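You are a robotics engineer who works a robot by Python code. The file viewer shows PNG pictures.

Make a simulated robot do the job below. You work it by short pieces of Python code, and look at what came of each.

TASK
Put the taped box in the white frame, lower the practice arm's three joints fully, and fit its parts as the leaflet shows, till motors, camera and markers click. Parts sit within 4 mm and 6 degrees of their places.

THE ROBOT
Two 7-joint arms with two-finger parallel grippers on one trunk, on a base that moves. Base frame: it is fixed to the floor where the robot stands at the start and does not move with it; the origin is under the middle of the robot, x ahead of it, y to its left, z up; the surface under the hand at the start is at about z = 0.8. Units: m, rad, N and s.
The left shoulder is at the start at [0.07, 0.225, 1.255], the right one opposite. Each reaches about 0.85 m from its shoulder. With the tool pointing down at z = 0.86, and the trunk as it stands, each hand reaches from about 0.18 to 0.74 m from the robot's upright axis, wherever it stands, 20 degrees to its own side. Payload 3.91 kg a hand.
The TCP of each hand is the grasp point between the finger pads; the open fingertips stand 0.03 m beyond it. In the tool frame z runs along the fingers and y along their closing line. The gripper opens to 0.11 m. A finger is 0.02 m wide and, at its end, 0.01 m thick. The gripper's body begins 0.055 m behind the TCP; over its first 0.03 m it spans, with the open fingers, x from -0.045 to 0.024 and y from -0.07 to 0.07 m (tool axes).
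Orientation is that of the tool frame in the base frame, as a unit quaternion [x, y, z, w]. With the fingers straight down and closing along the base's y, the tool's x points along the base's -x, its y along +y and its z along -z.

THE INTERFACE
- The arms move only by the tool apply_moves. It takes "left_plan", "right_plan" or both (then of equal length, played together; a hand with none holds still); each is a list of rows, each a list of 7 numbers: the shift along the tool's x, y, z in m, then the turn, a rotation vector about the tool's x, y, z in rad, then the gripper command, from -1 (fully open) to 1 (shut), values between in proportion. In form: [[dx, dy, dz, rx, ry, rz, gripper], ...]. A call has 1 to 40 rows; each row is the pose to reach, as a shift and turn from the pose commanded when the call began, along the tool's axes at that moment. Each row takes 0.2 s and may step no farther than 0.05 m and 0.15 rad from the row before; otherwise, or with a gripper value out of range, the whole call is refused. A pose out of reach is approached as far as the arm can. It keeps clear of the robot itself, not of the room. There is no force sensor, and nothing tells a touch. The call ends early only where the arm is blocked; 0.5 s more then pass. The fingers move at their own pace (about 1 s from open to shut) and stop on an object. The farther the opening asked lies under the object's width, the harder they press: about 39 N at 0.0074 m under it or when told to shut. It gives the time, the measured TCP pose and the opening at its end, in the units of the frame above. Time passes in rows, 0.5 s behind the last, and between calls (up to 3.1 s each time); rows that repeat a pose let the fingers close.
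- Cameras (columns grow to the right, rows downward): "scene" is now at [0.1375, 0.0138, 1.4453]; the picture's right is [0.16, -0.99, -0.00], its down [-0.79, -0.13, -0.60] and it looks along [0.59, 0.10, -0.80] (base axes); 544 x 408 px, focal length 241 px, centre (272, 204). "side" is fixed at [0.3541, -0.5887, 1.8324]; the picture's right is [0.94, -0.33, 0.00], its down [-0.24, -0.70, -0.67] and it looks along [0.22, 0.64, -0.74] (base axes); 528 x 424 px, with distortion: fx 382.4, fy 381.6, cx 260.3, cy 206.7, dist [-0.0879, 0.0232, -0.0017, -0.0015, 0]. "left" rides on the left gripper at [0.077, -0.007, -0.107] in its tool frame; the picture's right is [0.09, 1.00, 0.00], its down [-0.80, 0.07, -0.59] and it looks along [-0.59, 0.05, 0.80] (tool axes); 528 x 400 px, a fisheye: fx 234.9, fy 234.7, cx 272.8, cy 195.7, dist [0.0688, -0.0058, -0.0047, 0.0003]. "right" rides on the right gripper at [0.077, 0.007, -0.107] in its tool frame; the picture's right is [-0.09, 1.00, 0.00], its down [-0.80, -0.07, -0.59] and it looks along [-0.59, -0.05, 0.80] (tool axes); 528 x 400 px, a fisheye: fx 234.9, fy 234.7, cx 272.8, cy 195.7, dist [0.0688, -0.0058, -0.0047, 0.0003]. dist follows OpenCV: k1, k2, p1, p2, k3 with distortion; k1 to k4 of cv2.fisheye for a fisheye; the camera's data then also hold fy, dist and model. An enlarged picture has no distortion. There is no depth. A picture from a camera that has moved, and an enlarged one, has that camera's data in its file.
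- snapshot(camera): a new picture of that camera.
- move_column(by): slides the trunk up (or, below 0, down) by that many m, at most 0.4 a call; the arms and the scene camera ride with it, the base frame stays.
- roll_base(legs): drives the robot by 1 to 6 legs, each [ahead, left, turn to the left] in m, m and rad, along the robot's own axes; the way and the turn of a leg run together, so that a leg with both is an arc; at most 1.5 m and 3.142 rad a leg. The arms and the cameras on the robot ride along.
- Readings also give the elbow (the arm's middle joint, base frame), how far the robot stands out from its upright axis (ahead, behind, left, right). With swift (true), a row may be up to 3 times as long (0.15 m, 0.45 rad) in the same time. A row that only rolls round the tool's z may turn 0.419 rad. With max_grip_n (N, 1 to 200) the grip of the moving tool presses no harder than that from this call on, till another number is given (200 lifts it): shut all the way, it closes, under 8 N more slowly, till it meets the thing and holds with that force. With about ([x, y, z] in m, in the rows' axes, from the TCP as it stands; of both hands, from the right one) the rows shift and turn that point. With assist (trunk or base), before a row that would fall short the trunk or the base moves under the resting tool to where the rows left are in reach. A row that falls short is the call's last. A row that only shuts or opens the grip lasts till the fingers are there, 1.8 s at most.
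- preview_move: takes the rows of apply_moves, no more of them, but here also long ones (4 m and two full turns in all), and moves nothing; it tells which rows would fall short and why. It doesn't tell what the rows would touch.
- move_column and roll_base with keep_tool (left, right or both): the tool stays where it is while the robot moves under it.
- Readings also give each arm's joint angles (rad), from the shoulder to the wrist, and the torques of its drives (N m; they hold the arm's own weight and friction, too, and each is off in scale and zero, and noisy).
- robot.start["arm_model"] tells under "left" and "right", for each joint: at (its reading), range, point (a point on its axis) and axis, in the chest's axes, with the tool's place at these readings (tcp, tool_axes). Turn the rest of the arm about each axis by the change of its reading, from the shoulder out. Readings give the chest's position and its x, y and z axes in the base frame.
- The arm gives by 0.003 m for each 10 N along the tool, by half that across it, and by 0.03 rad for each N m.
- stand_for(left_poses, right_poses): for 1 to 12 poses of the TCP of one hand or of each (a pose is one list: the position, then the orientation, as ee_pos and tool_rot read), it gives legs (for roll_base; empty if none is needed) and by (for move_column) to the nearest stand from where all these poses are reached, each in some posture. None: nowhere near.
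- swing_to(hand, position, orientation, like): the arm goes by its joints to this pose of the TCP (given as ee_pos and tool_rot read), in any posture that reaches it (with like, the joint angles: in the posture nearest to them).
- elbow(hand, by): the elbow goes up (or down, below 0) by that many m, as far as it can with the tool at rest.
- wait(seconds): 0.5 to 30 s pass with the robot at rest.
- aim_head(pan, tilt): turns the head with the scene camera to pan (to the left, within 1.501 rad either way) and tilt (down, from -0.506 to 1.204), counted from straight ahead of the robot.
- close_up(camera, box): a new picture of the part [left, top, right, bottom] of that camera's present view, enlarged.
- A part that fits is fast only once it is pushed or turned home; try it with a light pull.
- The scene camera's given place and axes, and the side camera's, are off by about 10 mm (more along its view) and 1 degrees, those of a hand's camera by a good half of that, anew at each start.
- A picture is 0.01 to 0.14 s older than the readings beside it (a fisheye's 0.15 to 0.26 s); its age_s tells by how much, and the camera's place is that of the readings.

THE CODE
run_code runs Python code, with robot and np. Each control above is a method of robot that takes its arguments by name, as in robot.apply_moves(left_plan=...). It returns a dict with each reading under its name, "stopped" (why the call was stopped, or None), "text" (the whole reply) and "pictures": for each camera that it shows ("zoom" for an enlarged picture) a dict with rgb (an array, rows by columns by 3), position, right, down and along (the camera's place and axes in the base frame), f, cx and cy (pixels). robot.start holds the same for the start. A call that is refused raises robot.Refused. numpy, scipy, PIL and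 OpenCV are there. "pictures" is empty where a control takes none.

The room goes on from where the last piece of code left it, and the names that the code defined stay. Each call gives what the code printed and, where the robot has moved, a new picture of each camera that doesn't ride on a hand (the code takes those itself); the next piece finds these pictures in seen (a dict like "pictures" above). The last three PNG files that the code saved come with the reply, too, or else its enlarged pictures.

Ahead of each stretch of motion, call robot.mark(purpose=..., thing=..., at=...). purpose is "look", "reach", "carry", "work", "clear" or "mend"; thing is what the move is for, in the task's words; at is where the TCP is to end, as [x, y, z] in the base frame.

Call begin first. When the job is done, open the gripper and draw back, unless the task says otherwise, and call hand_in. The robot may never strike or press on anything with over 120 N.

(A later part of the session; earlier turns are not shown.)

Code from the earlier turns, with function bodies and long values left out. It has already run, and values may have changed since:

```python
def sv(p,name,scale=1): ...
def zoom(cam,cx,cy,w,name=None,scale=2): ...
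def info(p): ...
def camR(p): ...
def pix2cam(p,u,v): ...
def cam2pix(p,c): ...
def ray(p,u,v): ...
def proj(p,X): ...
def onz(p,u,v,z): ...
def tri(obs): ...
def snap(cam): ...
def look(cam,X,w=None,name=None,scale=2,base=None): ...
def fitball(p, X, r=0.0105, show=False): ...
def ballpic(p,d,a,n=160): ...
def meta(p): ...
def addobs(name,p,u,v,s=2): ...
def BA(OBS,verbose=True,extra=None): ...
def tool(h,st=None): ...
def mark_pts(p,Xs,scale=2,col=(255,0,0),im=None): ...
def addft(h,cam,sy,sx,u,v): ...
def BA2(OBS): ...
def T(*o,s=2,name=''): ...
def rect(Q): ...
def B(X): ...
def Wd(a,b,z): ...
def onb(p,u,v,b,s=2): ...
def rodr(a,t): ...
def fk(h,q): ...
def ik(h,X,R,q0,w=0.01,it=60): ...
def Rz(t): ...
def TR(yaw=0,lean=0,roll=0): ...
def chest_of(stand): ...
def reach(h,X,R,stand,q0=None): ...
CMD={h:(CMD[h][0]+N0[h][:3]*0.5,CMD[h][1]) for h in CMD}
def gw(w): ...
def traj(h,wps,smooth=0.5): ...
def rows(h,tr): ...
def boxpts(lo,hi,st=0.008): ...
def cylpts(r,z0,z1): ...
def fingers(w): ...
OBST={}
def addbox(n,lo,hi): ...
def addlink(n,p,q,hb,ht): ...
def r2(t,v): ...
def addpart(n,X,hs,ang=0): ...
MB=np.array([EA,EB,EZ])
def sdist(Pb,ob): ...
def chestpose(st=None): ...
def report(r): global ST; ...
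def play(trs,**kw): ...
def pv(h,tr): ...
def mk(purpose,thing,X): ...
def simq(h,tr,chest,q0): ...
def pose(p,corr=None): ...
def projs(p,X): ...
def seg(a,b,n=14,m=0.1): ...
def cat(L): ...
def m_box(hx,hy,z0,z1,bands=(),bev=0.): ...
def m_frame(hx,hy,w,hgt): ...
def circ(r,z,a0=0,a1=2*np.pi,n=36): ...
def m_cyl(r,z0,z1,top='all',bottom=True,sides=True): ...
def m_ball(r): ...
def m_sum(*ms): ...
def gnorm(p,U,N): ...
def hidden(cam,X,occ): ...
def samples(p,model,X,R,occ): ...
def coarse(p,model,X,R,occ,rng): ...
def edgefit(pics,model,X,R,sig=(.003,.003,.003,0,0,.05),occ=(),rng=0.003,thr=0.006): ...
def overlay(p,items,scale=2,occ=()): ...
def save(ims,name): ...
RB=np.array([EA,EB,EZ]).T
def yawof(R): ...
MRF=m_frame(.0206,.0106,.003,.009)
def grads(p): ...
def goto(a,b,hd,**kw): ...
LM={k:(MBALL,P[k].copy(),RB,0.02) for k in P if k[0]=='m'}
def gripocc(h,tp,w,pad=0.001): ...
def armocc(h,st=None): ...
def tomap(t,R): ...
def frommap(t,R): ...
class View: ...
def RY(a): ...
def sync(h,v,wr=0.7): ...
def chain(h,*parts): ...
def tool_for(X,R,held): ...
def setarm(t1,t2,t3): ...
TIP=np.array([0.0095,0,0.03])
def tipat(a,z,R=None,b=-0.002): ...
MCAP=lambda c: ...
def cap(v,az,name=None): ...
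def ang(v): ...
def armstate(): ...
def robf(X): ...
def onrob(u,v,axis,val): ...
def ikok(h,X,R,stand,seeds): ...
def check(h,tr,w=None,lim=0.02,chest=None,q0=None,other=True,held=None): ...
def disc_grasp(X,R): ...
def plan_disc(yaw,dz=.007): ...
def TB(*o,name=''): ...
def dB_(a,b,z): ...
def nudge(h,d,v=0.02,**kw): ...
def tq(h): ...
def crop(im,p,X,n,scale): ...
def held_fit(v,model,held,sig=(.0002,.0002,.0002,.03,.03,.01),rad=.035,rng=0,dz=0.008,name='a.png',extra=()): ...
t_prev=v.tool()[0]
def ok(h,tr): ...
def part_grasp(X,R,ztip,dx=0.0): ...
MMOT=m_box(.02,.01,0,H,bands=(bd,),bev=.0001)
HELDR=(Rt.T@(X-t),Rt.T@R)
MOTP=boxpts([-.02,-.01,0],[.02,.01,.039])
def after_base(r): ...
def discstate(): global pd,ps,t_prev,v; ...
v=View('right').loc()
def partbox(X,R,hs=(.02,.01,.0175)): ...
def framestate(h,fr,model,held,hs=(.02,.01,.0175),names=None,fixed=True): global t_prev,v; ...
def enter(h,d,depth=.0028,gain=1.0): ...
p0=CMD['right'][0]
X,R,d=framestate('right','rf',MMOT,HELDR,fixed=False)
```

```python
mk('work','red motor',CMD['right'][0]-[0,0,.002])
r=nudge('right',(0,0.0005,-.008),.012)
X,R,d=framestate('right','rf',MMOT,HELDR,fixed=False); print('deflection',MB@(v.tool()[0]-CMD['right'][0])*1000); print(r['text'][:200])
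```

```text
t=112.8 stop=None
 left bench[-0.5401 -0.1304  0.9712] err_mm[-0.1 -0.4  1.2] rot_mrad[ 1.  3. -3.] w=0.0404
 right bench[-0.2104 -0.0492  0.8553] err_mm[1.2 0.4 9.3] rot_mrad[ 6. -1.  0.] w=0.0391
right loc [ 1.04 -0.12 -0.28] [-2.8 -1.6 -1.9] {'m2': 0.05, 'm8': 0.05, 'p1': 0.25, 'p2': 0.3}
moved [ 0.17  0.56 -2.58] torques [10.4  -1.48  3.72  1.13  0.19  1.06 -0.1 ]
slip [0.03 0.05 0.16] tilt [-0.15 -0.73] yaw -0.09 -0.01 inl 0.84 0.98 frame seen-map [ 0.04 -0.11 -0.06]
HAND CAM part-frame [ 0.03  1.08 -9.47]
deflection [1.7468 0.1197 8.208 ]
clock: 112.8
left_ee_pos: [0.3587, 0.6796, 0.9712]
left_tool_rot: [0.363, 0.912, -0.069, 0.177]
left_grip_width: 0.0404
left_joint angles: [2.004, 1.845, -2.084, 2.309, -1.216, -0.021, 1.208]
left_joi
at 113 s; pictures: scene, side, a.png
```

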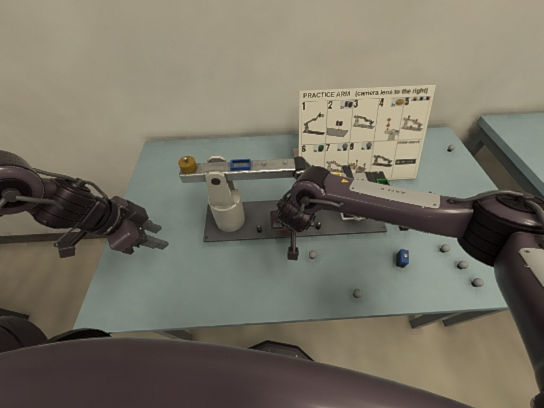

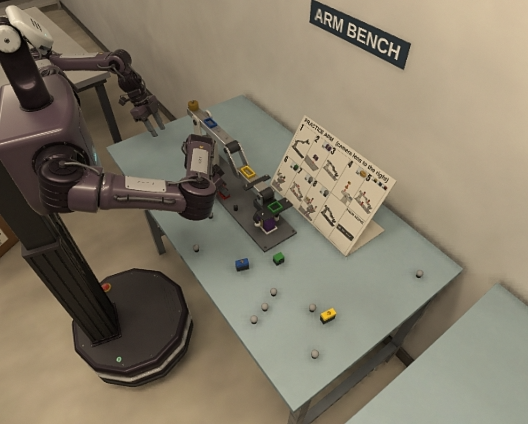

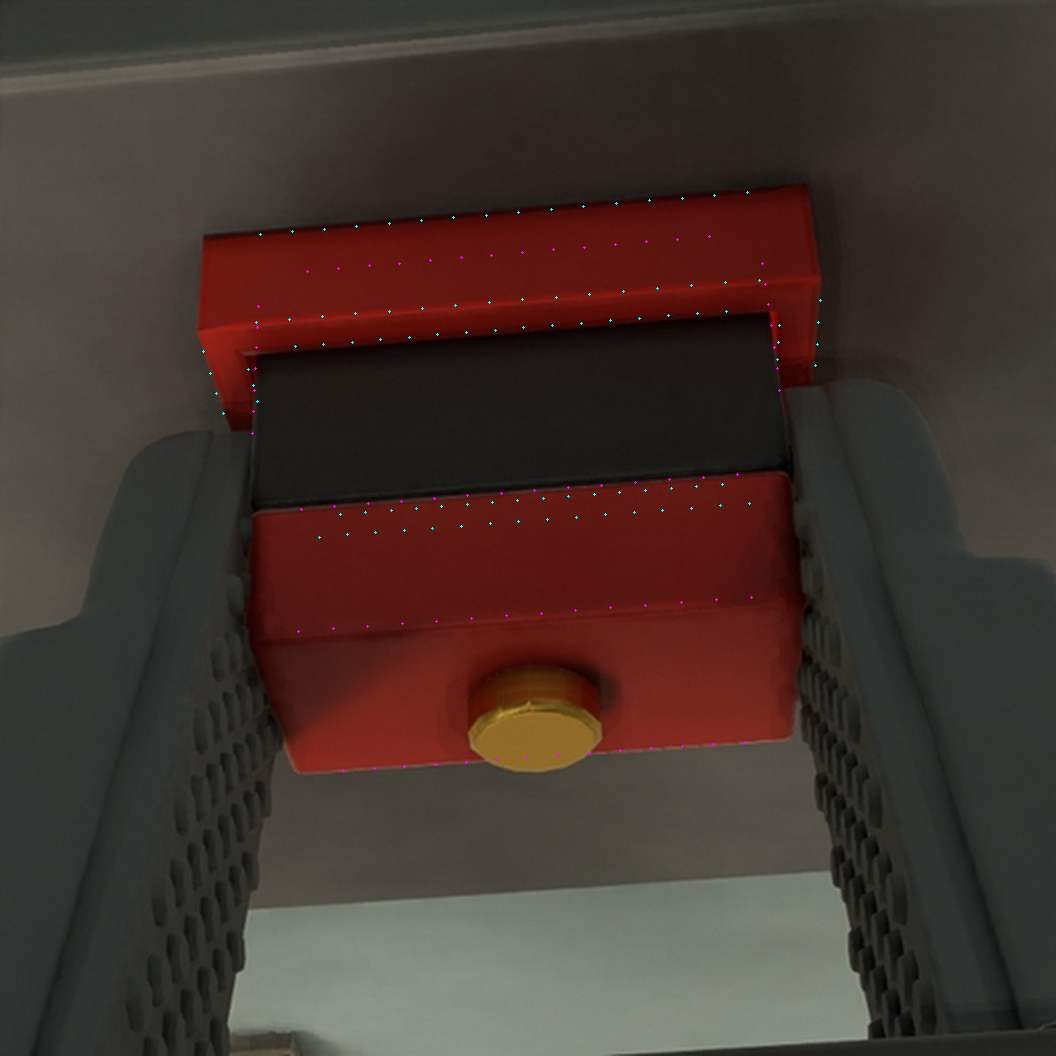

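```python
def pull(h,grip=3,up=.004):
    defl=v.tool()[0]-CMD[h][0]; db=MB@defl
    play({h:chain(h,[(CMD[h][0]+dB_(db[0]*.5,db[1]*.5,db[2]-.0008),None,None,.025)])})
    p0=CMD[h][0]
    return play({h:[(p0,CMD[h][1],1.0)]+chain(h,[(p0+[0,0,up],None,None,.012)])},max_grip_n=grip)
def seated(h,fr,model,hs=(.02,.01,.0175),name='a.png'):
    global v,t_prev
    fm,Xf,_,_=LM[fr]; v=View(h).loc(names=[n for n in LM if n!=fr],verbose=False); print('hand moved',(MB@(v.tool()[0]-t_prev)*1000).round(2),tq(h)); t_prev=v.tool()[0]
    p=v.at(Xf+[0,0,.012],.036); X0=Xf-[0,0,.009]
    walls=[(Xf+dB_(0,s*(hs[1]+.002),-.0045),np.array([hs[0]+.0035,.0015,.0045]),RB) for s in(1,-1)]+[(Xf+dB_(s*(hs[0]+.002),0,-.0045),np.array([.0015,hs[1]+.0035,.0045]),RB) for s in(1,-1)]
    Xg,Rg,j=edgefit(p,fm,Xf,RB,sig=(.001,.001,.0002,0,0,.005),occ=v.occ()+[partbox(X0,RB,hs)],rng=.0015)
    X,R,i=edgefit(p,model,Xg-[0,0,.009],RB,sig=(.0004,.0003,.003,.005,.005,.005),occ=v.occ()+walls,rng=.003)
    print('part-frame',(MB@(X-Xg)*1000).round(2),i['inl'],j['inl']); save(overlay(p,[(model,X,R),(fm,Xg,Rg)],2,occ=v.occ()+walls),name); return X,R
r=pull('right'); X,R=seated('right','rf',MMOT)
```

```text
t=113.9 stop=None
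 left bench[-0.5393 -0.1291  0.9715] err_mm[0.7 0.9 1.5] rot_mrad[ 1.  3. -1.] w=0.0404
 right bench[-0.2103 -0.0491  0.8553] err_mm[0.4 0.5 1.9] rot_mrad[4. 1. 1.] w=0.0391
t=115.5 stop=None
 left bench[-0.539  -0.1293  0.9715] err_mm[1.  0.7 1.5] rot_mrad[ 1.  3. -1.] w=0.0404
 right bench[-0.2097 -0.0487  0.859 ] err_mm[1.  0.9 1.6] rot_mrad[ 1. -3.  2.] w=0.0396
hand moved [ 0.4  -0.08  5.6 ] [17.15 -2.27  9.22  1.43  0.47 -0.17 -0.16]
part-frame [ 0.24  0.2  -9.24] 0.52 0.95
at 115 s; pictures: scene, side, a.png
```

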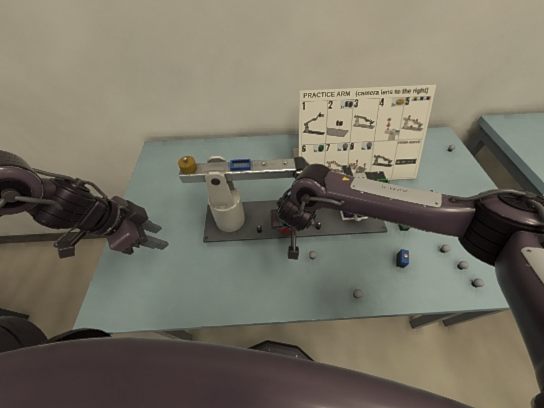

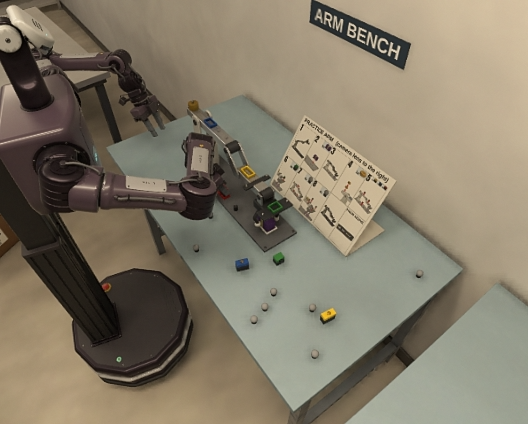

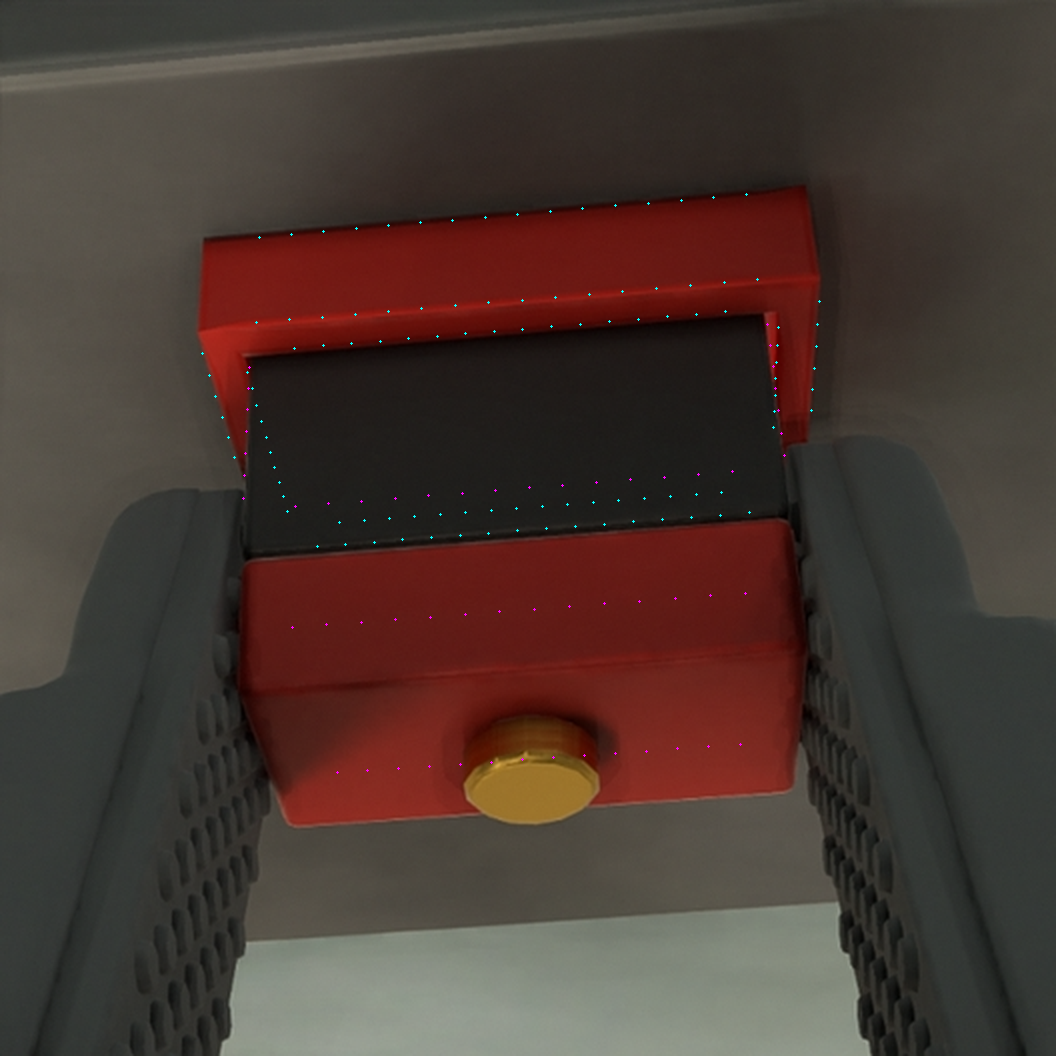

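```python
mk('work','red motor',CMD['right'][0]-[0,0,.005])
p0,R0=CMD['right']
r=play({'right':[(p0,R0,1.0)]*2+chain('right',[(p0+dB_(0,0,.0075),None,None,.02)])},max_grip_n=60)
X,R,d=framestate('right','rf',MMOT,HELDR,fixed=False); print('deflection',MB@(v.tool()[0]-CMD['right'][0])*1000)
```

```text
t=117.0 stop=None
 left bench[-0.539  -0.1293  0.9715] err_mm[1.  0.7 1.5] rot_mrad[ 1.  3. -1.] w=0.0404
 right bench[-0.2107 -0.049   0.8677] err_mm[-0.   0.6  2.8] rot_mrad[-1. -4. -1.] w=0.0393
right loc [ 1.71 -0.4  -1.33] [-3.  -2.3 -0.8] {'m2': 0.08, 'm8': 0.04, 'p1': 0.28, 'p2': 0.32}
moved [0.77 0.05 5.67] torques [17.47 -2.01  8.66  1.65  0.32 -0.17 -0.13]
slip [-0.01 -0.4  -0.54] tilt [-0.34 -0.29] yaw -0.1 -0.02 inl 0.72 0.96 frame seen-map [ 0.21 -0.05 -0.05]
HAND CAM part-frame [1.08 0.21 1.02]
deflection [2.0457 0.0333 0.5703]
at 117 s; pictures: scene, side, a.png
```

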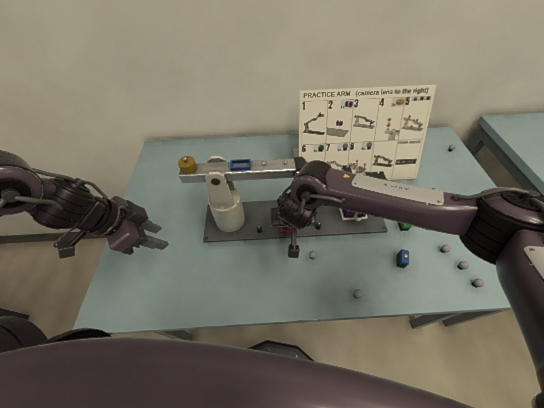

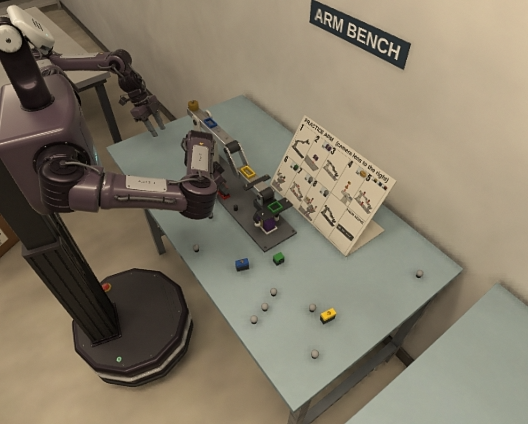

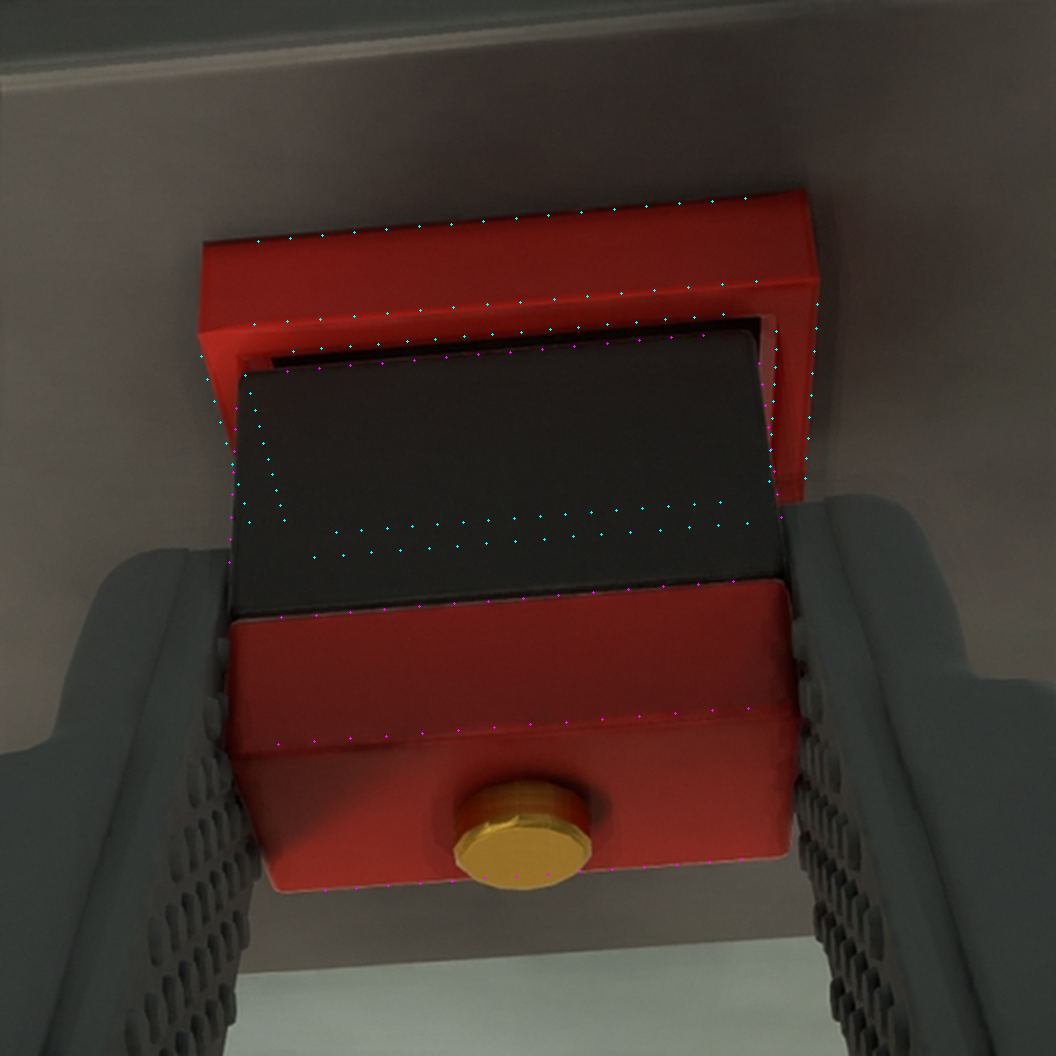

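```python
def reheld(h,model,held,dz=.018,rad=.035,sig=(.0006,.0006,.001,.02,.02,.005)):
    t,Rt=v.tool(); X0=t+Rt@held[0]; p=v.at(X0+[0,0,dz],rad)
    X,R,i=edgefit(p,model,X0,Rt@held[1],sig=sig,occ=v.occ(),rng=.001); print('in grip moved',(MB@(X-X0)*1000).round(2),'tilt',np.degrees(RB.T@R[:,2])[:2].round(2),i['inl'])
    return (Rt.T@(X-t),Rt.T@R)
HELDR=reheld('right',MMOT,HELDR,sig=(.0003,.0003,.001,.02,.02,.005))
X,R,d=framestate('right','rf',MMOT,HELDR,fixed=False)
sync('right',v,.2); p0=CMD['right'][0]; db=MB@d
r=play({'right':chain('right',[(p0+dB_(-db[0]-.0002,-db[1],-.0002),None,None,.005),(p0+dB_(-db[0]-.0002,-db[1],-db[2]-.004),None,None,.01)])})
X,R,d=framestate('right','rf',MMOT,HELDR,fixed=False); print('deflection',MB@(v.tool()[0]-CMD['right'][0])*1000)
```

```text
in grip moved [ 0.01 -0.18 -0.92] tilt [-0.43  0.21] 0.78
right loc [ 1.74 -0.41 -1.32] [-3.  -2.1 -0.7] {'m2': 0.09, 'm8': 0.04, 'p1': 0.27, 'p2': 0.37}
moved [ 0.01 -0.01  0.01] torques [17.47 -2.01  8.66  1.65  0.32 -0.17 -0.13]
slip [-0.01 -0.16 -0.03] tilt [-0.52  0.42] yaw -0.08 -0.02 inl 0.9 0.94 frame seen-map [ 0.2  -0.05 -0.05]
HAND CAM part-frame [1.1  0.26 0.61]
sync right [2.05 0.03 0.58] [-4.9 -4.2 -1. ]
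t=118.7 stop=None
 left bench[-0.5391 -0.1292  0.9714] err_mm[0.9 0.8 1.4] rot_mrad[ 1.  3. -1.] w=0.0404
 right bench[-0.2105 -0.0498  0.8611] err_mm[-0.5  0.   0.2] rot_mrad[ 0. -3. -0.] w=0.0393
right loc [ 0.91 -0.42  1.05] [-2.7 -0.8  0.5] {'m2': 0.07, 'm8': 0.05, 'p1': 0.26, 'p2': 0.34}
moved [-1.52 -0.26 -3.53] torques [17.58 -1.93  9.02  1.97  0.48 -0.32 -0.11]
slip [-0.    0.11  0.13] tilt [-0.4 -0.2] yaw -0.01 -0.09 inl 0.91 0.89 frame seen-map [ 0.11  0.02 -0.06]
HAND CAM part-frame [-0.35  0.23 -2.74]
deflection [-0.218  -0.0013  1.0775]
at 119 s; pictures: scene, side, a.png
```

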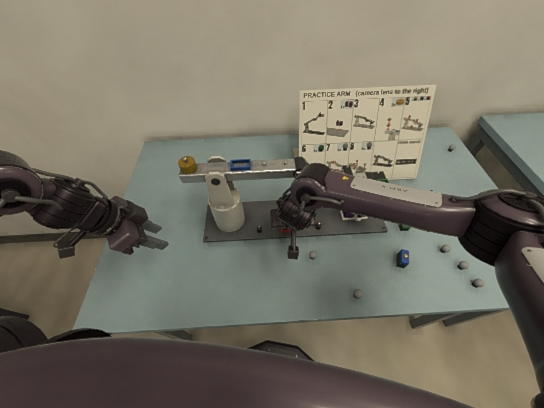

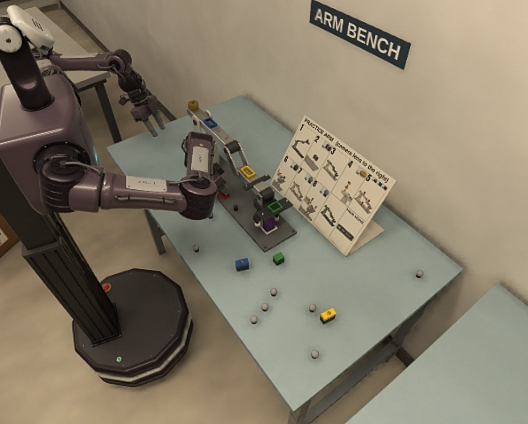

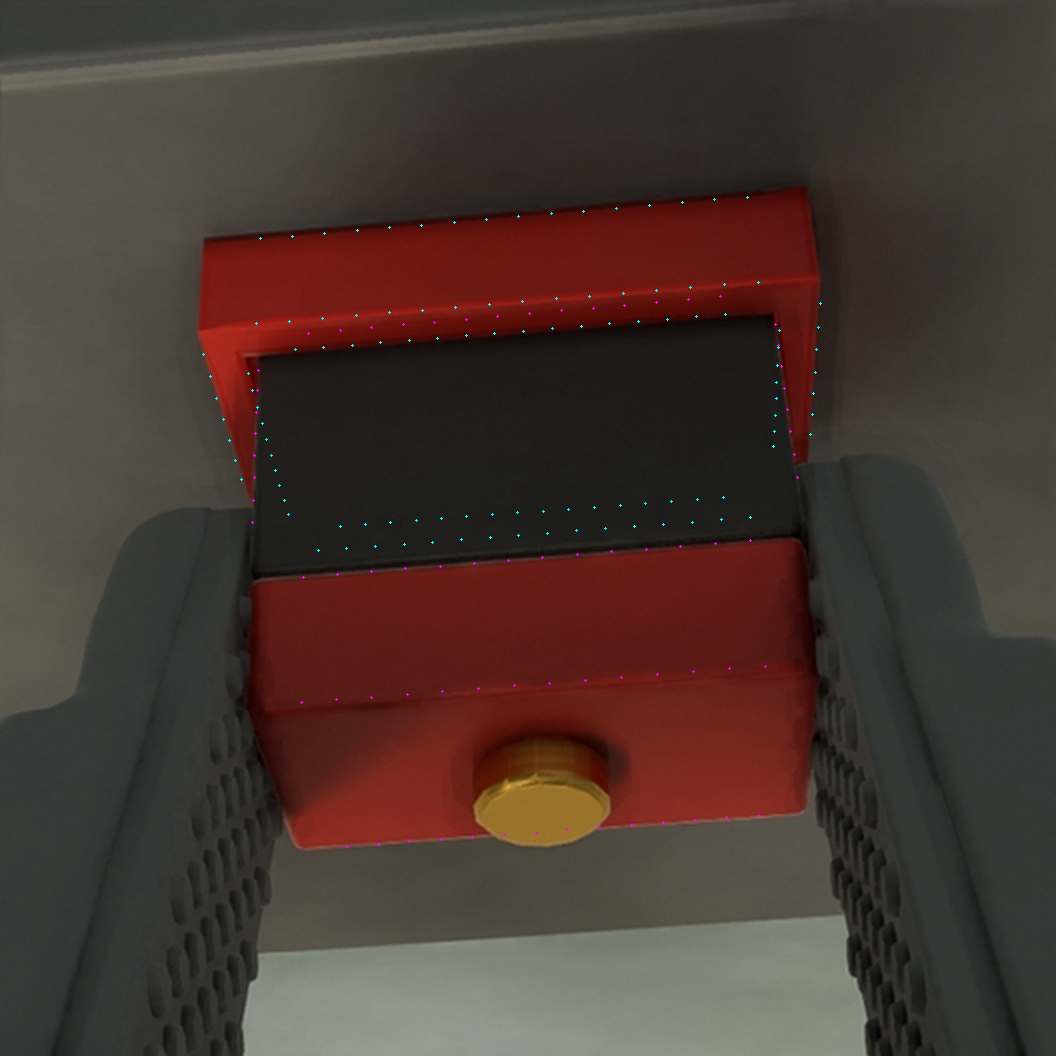

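```python
r=nudge('right',(0.0003,0,-.0063),.012)
X,R,d=framestate('right','rf',MMOT,HELDR,fixed=False); print('deflection',MB@(v.tool()[0]-CMD['right'][0])*1000)
import shutil; shutil.copy('a.png','b.png')
r=nudge('right',(0,0.0008,-.013),.012)
X,R,d=framestate('right','rf',MMOT,HELDR,fixed=False); print('deflection',MB@(v.tool()[0]-CMD['right'][0])*1000)
```

```text
t=120.1 stop=None
 left bench[-0.5392 -0.1292  0.9714] err_mm[0.8 0.8 1.4] rot_mrad[ 1.  3. -1.] w=0.0404
 right bench[-0.2101 -0.0497  0.8573] err_mm[-0.5  0.1  2.7] rot_mrad[ 2. -2.  2.] w=0.0393
right loc [ 0.63 -0.28  0.27] [-1.6 -1.9 -1.8] {'m2': 0.07, 'm8': 0.04, 'p1': 0.21, 'p2': 0.32}
moved [ 0.13 -0.19 -5.67] torques [16.97 -2.17  8.71  2.49  0.07 -0.04 -0.18]
slip [-0.01  0.11  0.21] tilt [-0.35 -0.49] yaw -0.0 -0.03 inl 0.85 0.98 frame seen-map [ 0.03  0.13 -0.03]
HAND CAM part-frame [-0.16  0.07 -8.34]
deflection [-0.3897 -0.1958  1.7062]
t=121.9 stop=None
 left bench[-0.5387 -0.13    0.9722] err_mm[1.3 0.  2.2] rot_mrad[ 1.  3. -3.] w=0.0404
 right bench[-0.2102 -0.0504  0.8556] err_mm[-0.6 -1.4 14. ] rot_mrad[ 7. -1.  3.] w=0.0393
right loc [1.05 0.41 0.45] [-2.2 -1.2 -0.9] {'m2': 0.07, 'm8': 0.05, 'p1': 0.23, 'p2': 0.31}
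moved [ 0.28  0.28 -1.12] torques [ 6.1  -0.83  0.62 -0.89  0.41  1.34 -0.12]
slip [0.06 0.09 0.14] tilt [-0.16 -0.65] yaw 0.0 0.0 inl 0.85 0.97 frame seen-map [ 0.13 -0.18 -0.06]
HAND CAM part-frame [ 0.02  0.9  -9.43]
deflection [-0.1139 -0.7121 13.5831]
at 122 s; pictures: scene, side, b.png, a.png
```

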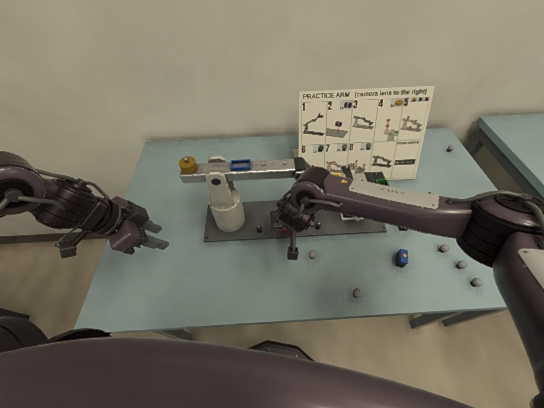

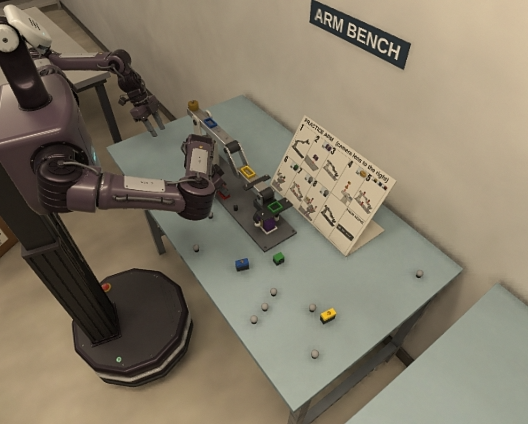

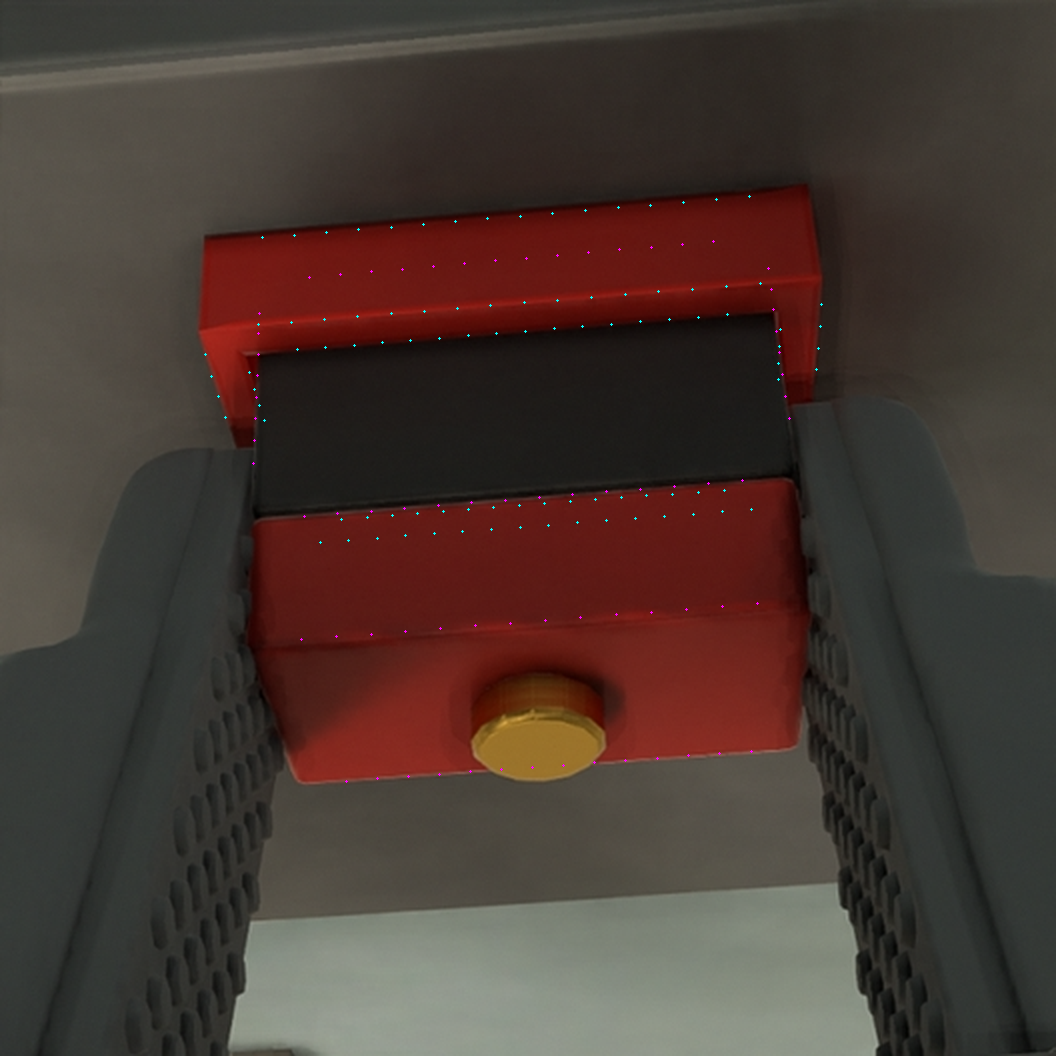

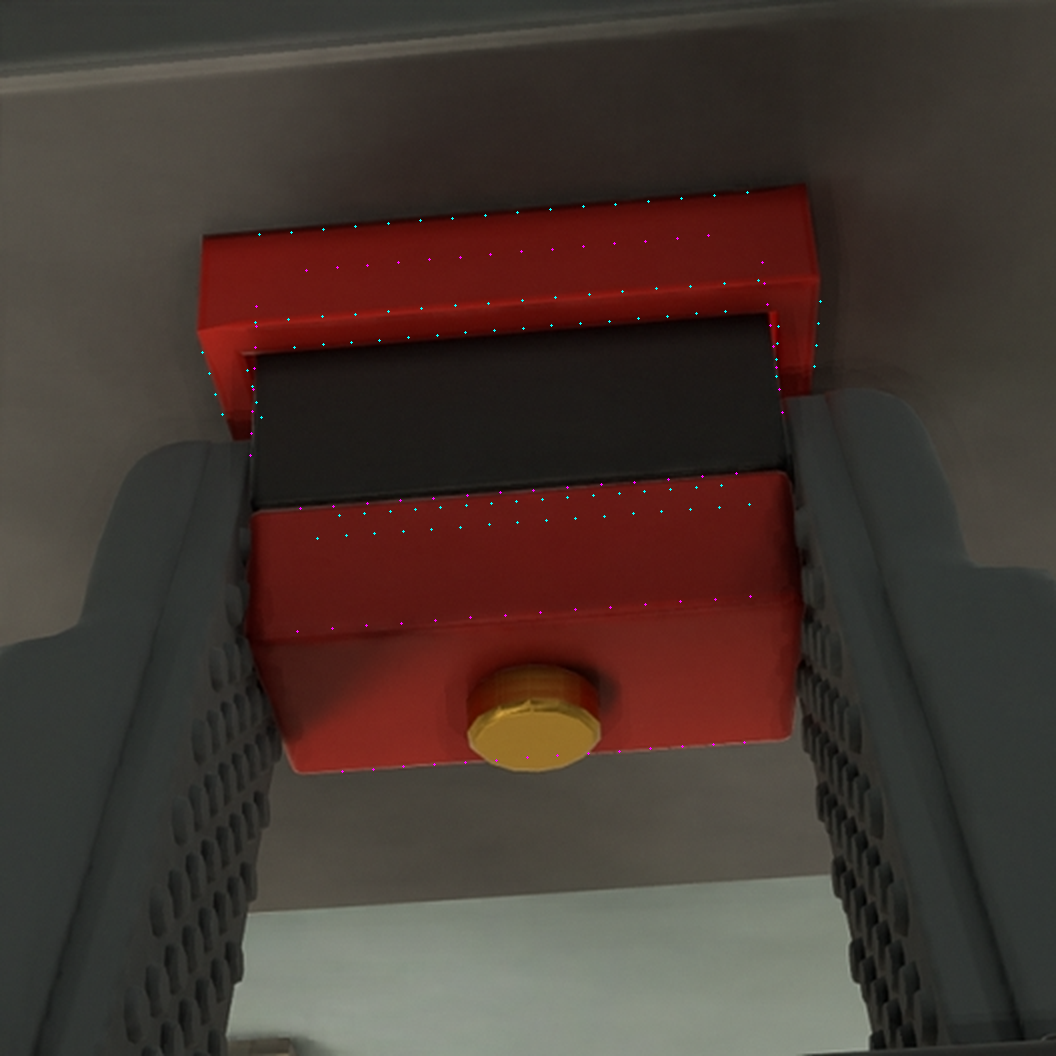

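```python
def pull(h,grip=1,up=.003,keep=.003,free=0.001):
    db=MB@(v.tool()[0]-CMD[h][0]); lift=db[2]-free-keep
    if lift>0.0005: play({h:chain(h,[(CMD[h][0]+dB_(db[0]*.6,db[1]*.6,lift),None,None,.03)])})
    p0=CMD[h][0]
    return play({h:[(p0,CMD[h][1],1.0)]*4+chain(h,[(p0+[0,0,keep+up],None,None,.012)])},max_grip_n=grip)
def seated(h,fr,model,hs=(.02,.01,.0175),name='a.png'):
    global v,t_prev
    fm,Xf,_,_=LM[fr]; v=View(h).loc(names=[n for n in LM if n!=fr],verbose=False); print('hand moved',(MB@(v.tool()[0]-t_prev)*1000).round(2),tq(h)); t_prev=v.tool()[0]
    p=v.at(Xf+[0,0,.012],.036); X0=Xf-[0,0,.009]
    walls=[(Xf+dB_(0,s*(hs[1]+.002),-.0045),np.array([hs[0]+.0035,.0015,.0045]),RB) for s in(1,-1)]+[(Xf+dB_(s*(hs[0]+.002),0,-.0045),np.array([.0015,hs[1]+.0035,.0045]),RB) for s in(1,-1)]
    Xg,Rg,j=edgefit(p,fm,Xf,RB,sig=(.001,.001,.0002,0,0,.005),occ=v.occ()+[partbox(X0,RB,hs)],rng=.0015)
    res=[edgefit(p,model,Xg-[0,0,.009-dz],RB,sig=(.0004,.0003,.001,.005,.005,.005),occ=v.occ()+walls,rng=0) for dz in np.arange(0,.0061,.001)]
    X,R,i=max(res,key=lambda x:x[2]['inl'])
    print('part-frame',(MB@(X-Xg)*1000).round(2),i['inl'],j['inl']); save(overlay(p,[(model,X,R),(fm,Xg,Rg)],2,occ=v.occ()+walls),name); return X,R
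r=pull('right'); X,R=seated('right','rf',MMOT)
```

```text
t=123.1 stop=None
 left bench[-0.5388 -0.1299  0.9706] err_mm[1.2 0.1 0.6] rot_mrad[ 1.  3. -1.] w=0.0404
 right bench[-0.2102 -0.0503  0.8556] err_mm[-0.5 -0.9  4.4] rot_mrad[ 6. -4. -1.] w=0.0393
t=125.3 stop=None
 left bench[-0.539  -0.1294  0.9705] err_mm[1.  0.6 0.5] rot_mrad[ 1.  3. -1.] w=0.0404
 right bench[-0.2109 -0.0495  0.8575] err_mm[-1.2 -0.   0.3] rot_mrad[1. 1. 0.] w=0.0399
hand moved [ 0.01 -0.18  1.74] [18.65 -2.02 10.31  2.98  0.61 -0.27 -0.15]
part-frame [-0.06 -0.05 -8.76] 0.9 0.97
at 125 s; pictures: scene, side, a.png
```

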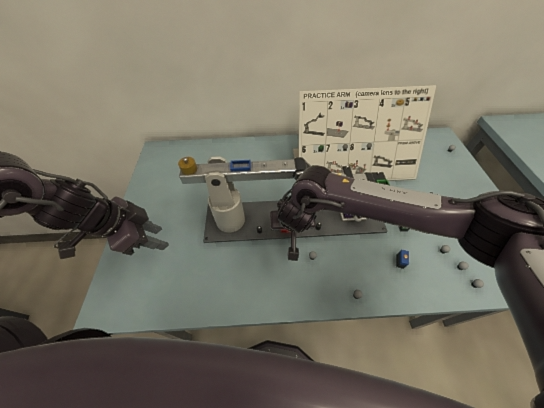

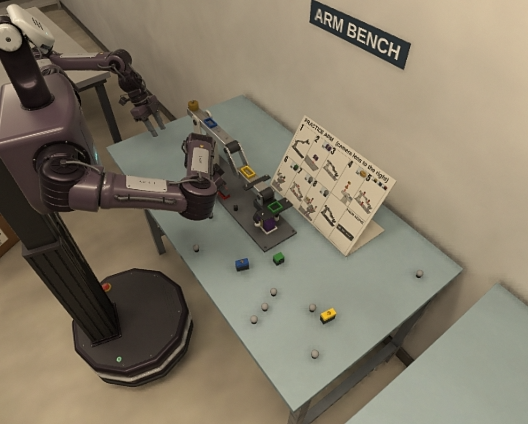

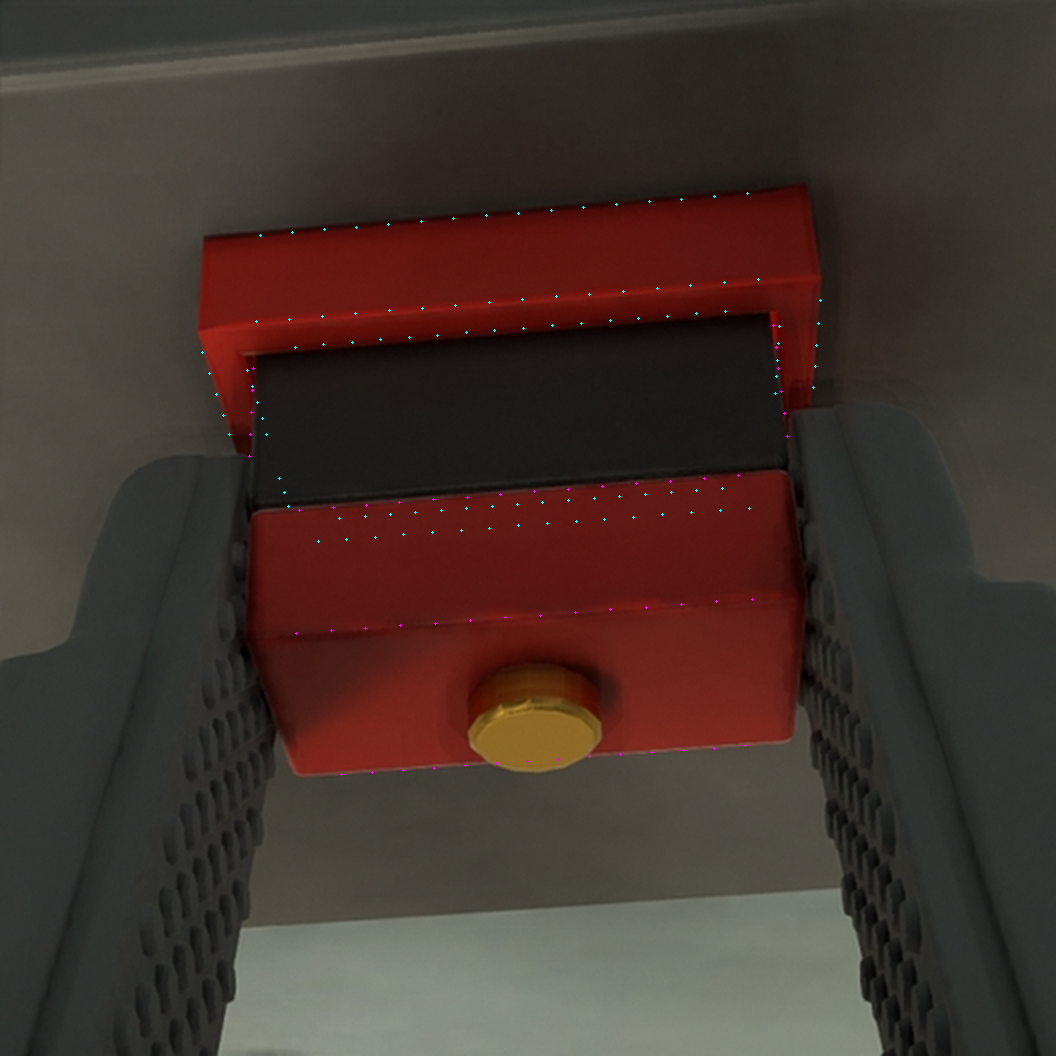

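```python
LM['redp']=(MMOT,LM['rf'][1]-[0,0,.0089],RB,.035); RFX=LM.pop('rf'); addbox('redp',[-.234,-.054,.81],[-.186,-.026,.849])
MSEAT=lambda c: cat([seg([-.02,-.01,.024],[.02,-.01,.024]),seg([-.02,.01,.035],[.02,.01,.035])]+[seg([s*.02,-.01,.035],[s*.02,.01,.035]) for s in(1,-1)]+[seg([s*.02,-.01,.012],[s*.02,-.01,.035]) for s in(1,-1)]+[seg([-.0236,-.0136,z],[.0236,-.0136,z]) for z in(0,.009)])
def m_seated(model,fm):
    def f(c):
        Q,Tn=model(c); k=Q[:,2]>0.0125; Q2,T2=fm(c-[0,0,.009]); Q2=Q2+[0,0,.009]
        hs=np.abs(Q[:,:2]).max(0); vis=~hidden(c,Q2,[(np.array([0,0,Q[:,2].max()/2]),np.r_[hs,Q[:,2].max()/2],np.eye(3))])
        return np.vstack([Q[k],Q2[vis]]),np.vstack([Tn[k],T2[vis]])
    return f
LM['redp']=(m_seated(MMOT,MRF),RFX[1]-[0,0,.009],RB,.035)
sync('right',v,.2); p0,R0=CMD['right']
Xb,Rbm=LM['blue'][1:3]; Rbl=TR(yawof(Rbm),20); gB=part_grasp(Xb,Rbl,.014)
t1=chain('right',gw(.056),[(p0-R0[:,2]*.035+[0,0,.005],None,None,.08),(Wd(-.15,-.15,.92),TR(12,24),None,.18),(gB+dB_(-.03,-.005,.06),Rbl,gw(.06),.2),(gB+[0,0,.028],None,None,.08)])
check('right',t1); txt=ok('right',t1+[(gB,Rbl,0)]); print(txt)
if txt.startswith('every'):
    mk('reach','blue motor',gB); r=play({'right':t1},max_grip_n=40)
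    v=View('right').loc(); sync('right',v,.2); p=v.at(Xb+[0,0,.018],.04)
    X,R,i=edgefit(p,MMOT,Xb,Rbm,sig=(.002,.002,.0003,0,0,.03),occ=v.occ()); print(B(X),B(Xb),yawof(R),i['inl']); save(overlay(p,[(MMOT,X,R)],1,occ=v.occ()),'a.png')
    vs=View('scene').loc(); save(overlay(vs.at(LM['redp'][1]+[0,0,.015]),[LM['redp'][:3]],2),'b.png')
```

```text
sync right [-0.04 -0.47 -0.26] [-1.9 -1.2  0.5]
right 20 rows; ik err 0.0002 q [ 1.35  1.2  -1.73  1.68 -1.02  0.17  0.6 ] {'fing-plate': (0.0145, 0), 'fing-redp': (0.0037, 2), 'fing-blue': (0.011, 19)}
every row is in reach
t=130.8 stop=None
 left bench[-0.5381 -0.13    0.9709] err_mm[1.9 0.  0.9] rot_mrad[ 1.  3. -1.] w=0.0404
 right bench[ 0.1014 -0.1621  0.8757] err_mm[-1.   2.7  2.2] rot_mrad[1. 0. 1.] w=0.0601
right loc [ 0.65 -0.64 -0.31] [ 0.7 -1.3 -1.9] {'m1': 0.1, 'blue': 0.26, 'green': 0.11}
sync right [-0.17  1.5   1.26] [ 1.8 -1.2 -1.1]
[ 0.0956 -0.1621  0.7996] [ 0.096  -0.1624  0.8001] 69.92 0.91
scene loc [ 0.36  0.17 -0.52] [ 0.2 -0.2 -0.1] {'m1': 0.11, 'm2': 0.03, 'm5': 0.07, 'm8': 0.13, 'green': 0.32, 'bf': 0.08, 'yf': 0.19, 'gf': 0.13, 'p1': 0.05, 'p2': 0.09, 'D1p': 0.06, 'ua': 0.05, 'ub': 0.21, 'cn': 0.32, 'cf': 0.13, 'hn': 0.15, 'hf': 0.14, 'redp': 0.04}
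at 131 s; pictures: scene, side, a.png, b.png
```

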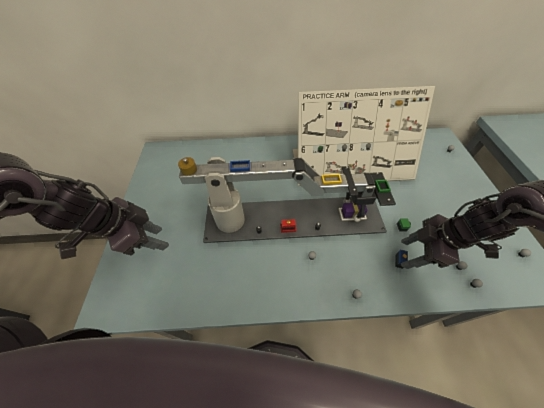

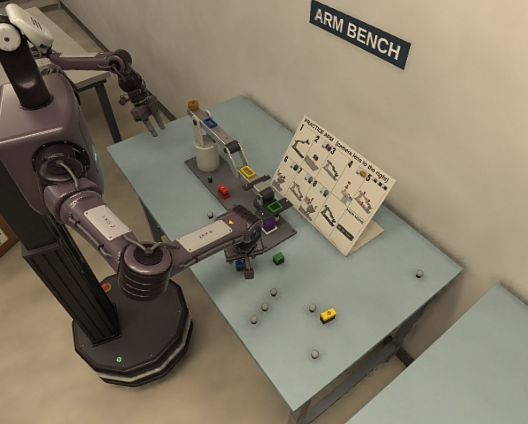

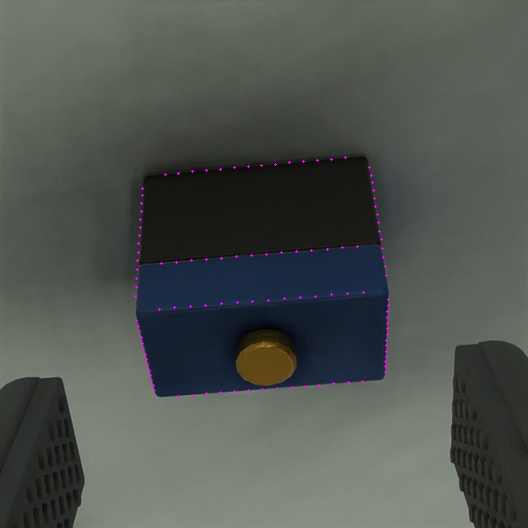

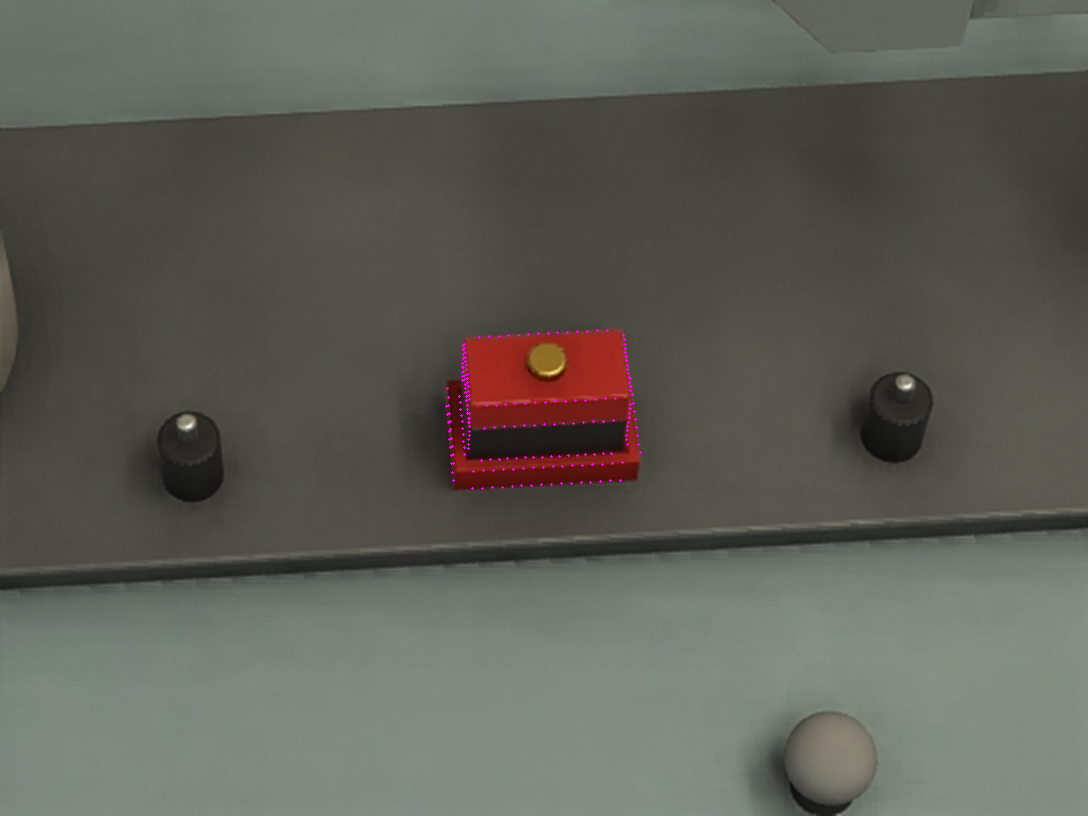

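```python
def grab(h,name,model,X,Rm,Rt,ztip,wopen,force,dzv=.018):
    global v
    g=part_grasp(X,Rt,ztip); r=play({h:chain(h,[(g+[0,0,.01],Rt,gw(wopen),.05),(g,None,None,.03)],1.0)},max_grip_n=force)
    LM.pop(name); OBST.pop(name)
    v=View(h).loc(); p=v.at(X+[0,0,dzv],.035)
    X2,R2,i=edgefit(p,model,X,Rm,sig=(.002,.002,.0004,.01,.01,.02),occ=v.occ(),rng=.002); t,R_=v.tool(); print(B(X2),yawof(R2),i['inl'],'tip',B(t+R_@TIP))
    save(overlay(p,[(model,X2,R2)],1,occ=v.occ()),'a.png'); sync(h,v,.2); return (R_.T@(X2-t),R_.T@R2)
HELDR=grab('right','blue',MMOT,X,R,TR(yawof(R),20),.014,.054,50)
Xf=LM['bf'][1]; Xt,Rt=tool_for(Xf+[0,0,.0045],RB,HELDR); p0=CMD['right'][0]
trr=chain('right',[(p0+[0,0,.05],None,None,.1),(Wd(0,-.13,1.03),TR(45,20),None,.2),(Wd(-.2,-.06,1.13),TR(15,20),None,.2),(Xt+dB_(.015,-.005,.022),Rt,None,.15),(Xt+[0,0,.012],None,None,.06),(Xt,None,None,.025)])
check('right',trr,w=.04,held=HELDR[0]+MOTP@HELDR[1].T); print(ok('right',trr+[(Xt-[0,0,.024],Rt,1)]))
```

```text
t=133.6 stop=None
 left bench[-0.538  -0.1299  0.9709] err_mm[2.  0.1 0.9] rot_mrad[ 1.  3. -1.] w=0.0404
 right bench[ 0.1005 -0.1644  0.8464] err_mm[-1.5  0.   1.3] rot_mrad[ 1.  0. -0.] w=0.0395
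right loc [ 1.11  0.37 -0.02] [ 0.3 -0.8 -1.2] {'green': 0.03}
[ 0.0953 -0.1622  0.7994] 70.02 0.9 tip [ 0.0997 -0.1638  0.8143]
sync right [-1.04  0.15  0.68] [ 0.5 -0.4 -1.5]
right 24 rows; ik err 0.0002 q [ 1.87 -0.21 -1.63  1.16 -1.43 -0.01  2.74] {'fing-table': (0.0178, 0), 'held-table': (0.003, 0), 'held-bframe': (0.0042, 23), 'held-cheeks': (0.0145, 23), 'held-upper': (0.0122, 23), 'fing-cheeks': (0.0176, 23), 'fing-bframe': (0.0188, 23)}
every row is in reach
at 134 s; pictures: scene, side, a.png
```

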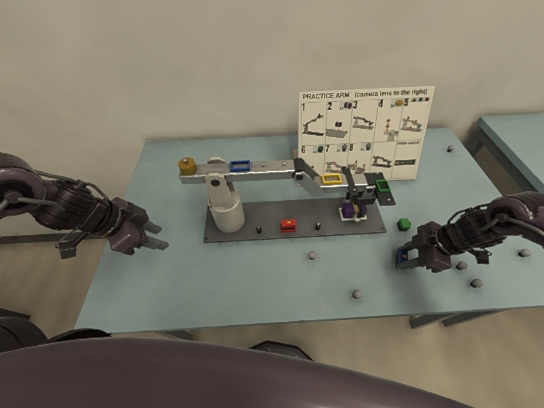

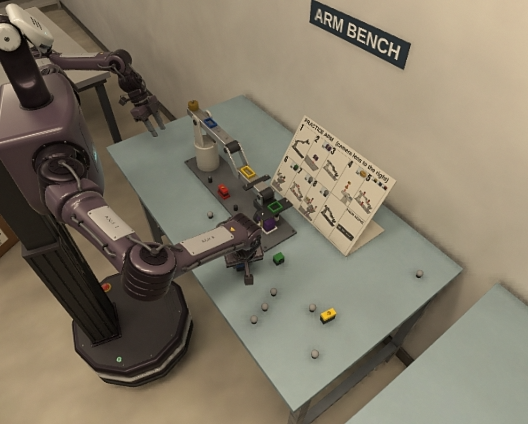

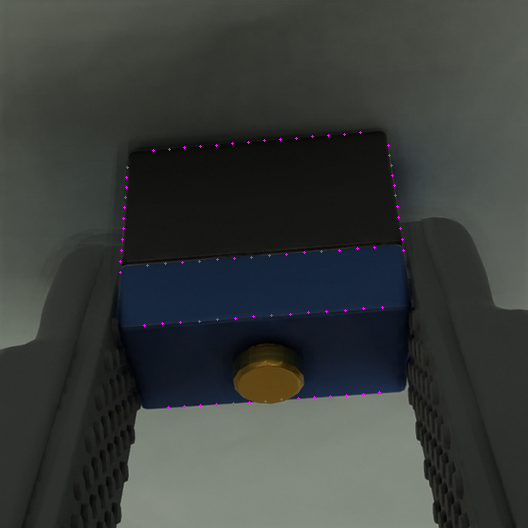

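```python
mk('carry','blue motor',Xt-[0,0,.0135]); r=play({'right':trr})
X,R,d=framestate('right','bf',MMOT,HELDR)
```

```text
t=139.4 stop=None
 left bench[-0.5391 -0.1304  0.9704] err_mm[ 0.9 -0.4  0.4] rot_mrad[ 1.  3. -1.] w=0.0404
 right bench[-0.3308 -0.0072  1.1028] err_mm[-0.9 -1.6 -1.1] rot_mrad[ 1. -0.  3.] w=0.0395
right loc [ 0.69  1.09 -0.05] [-2.2 -1.8 -2. ] {'m8': 0.15, 'yf': 0.14, 'p2': 0.31, 'D1p': 0.3, 'ua': 0.57, 'ub': 0.32, 'cn': 0.15, 'cf': 0.48, 'hf': 2.97, 'redp': 0.19}
moved [-120.23   43.5   245.78] torques [17.13  5.32  7.87 -4.3   0.07 -0.3  -0.12]
slip [-0.09  0.02  0.08] tilt [ 0.   -0.44] yaw 0.12 -0.16 inl 0.95 0.86 frame seen-map [ 0.1   0.37 -0.05]
HAND CAM part-frame [-0.24 -1.18  3.39]
at 139 s; pictures: scene, side, a.png, b.png
```

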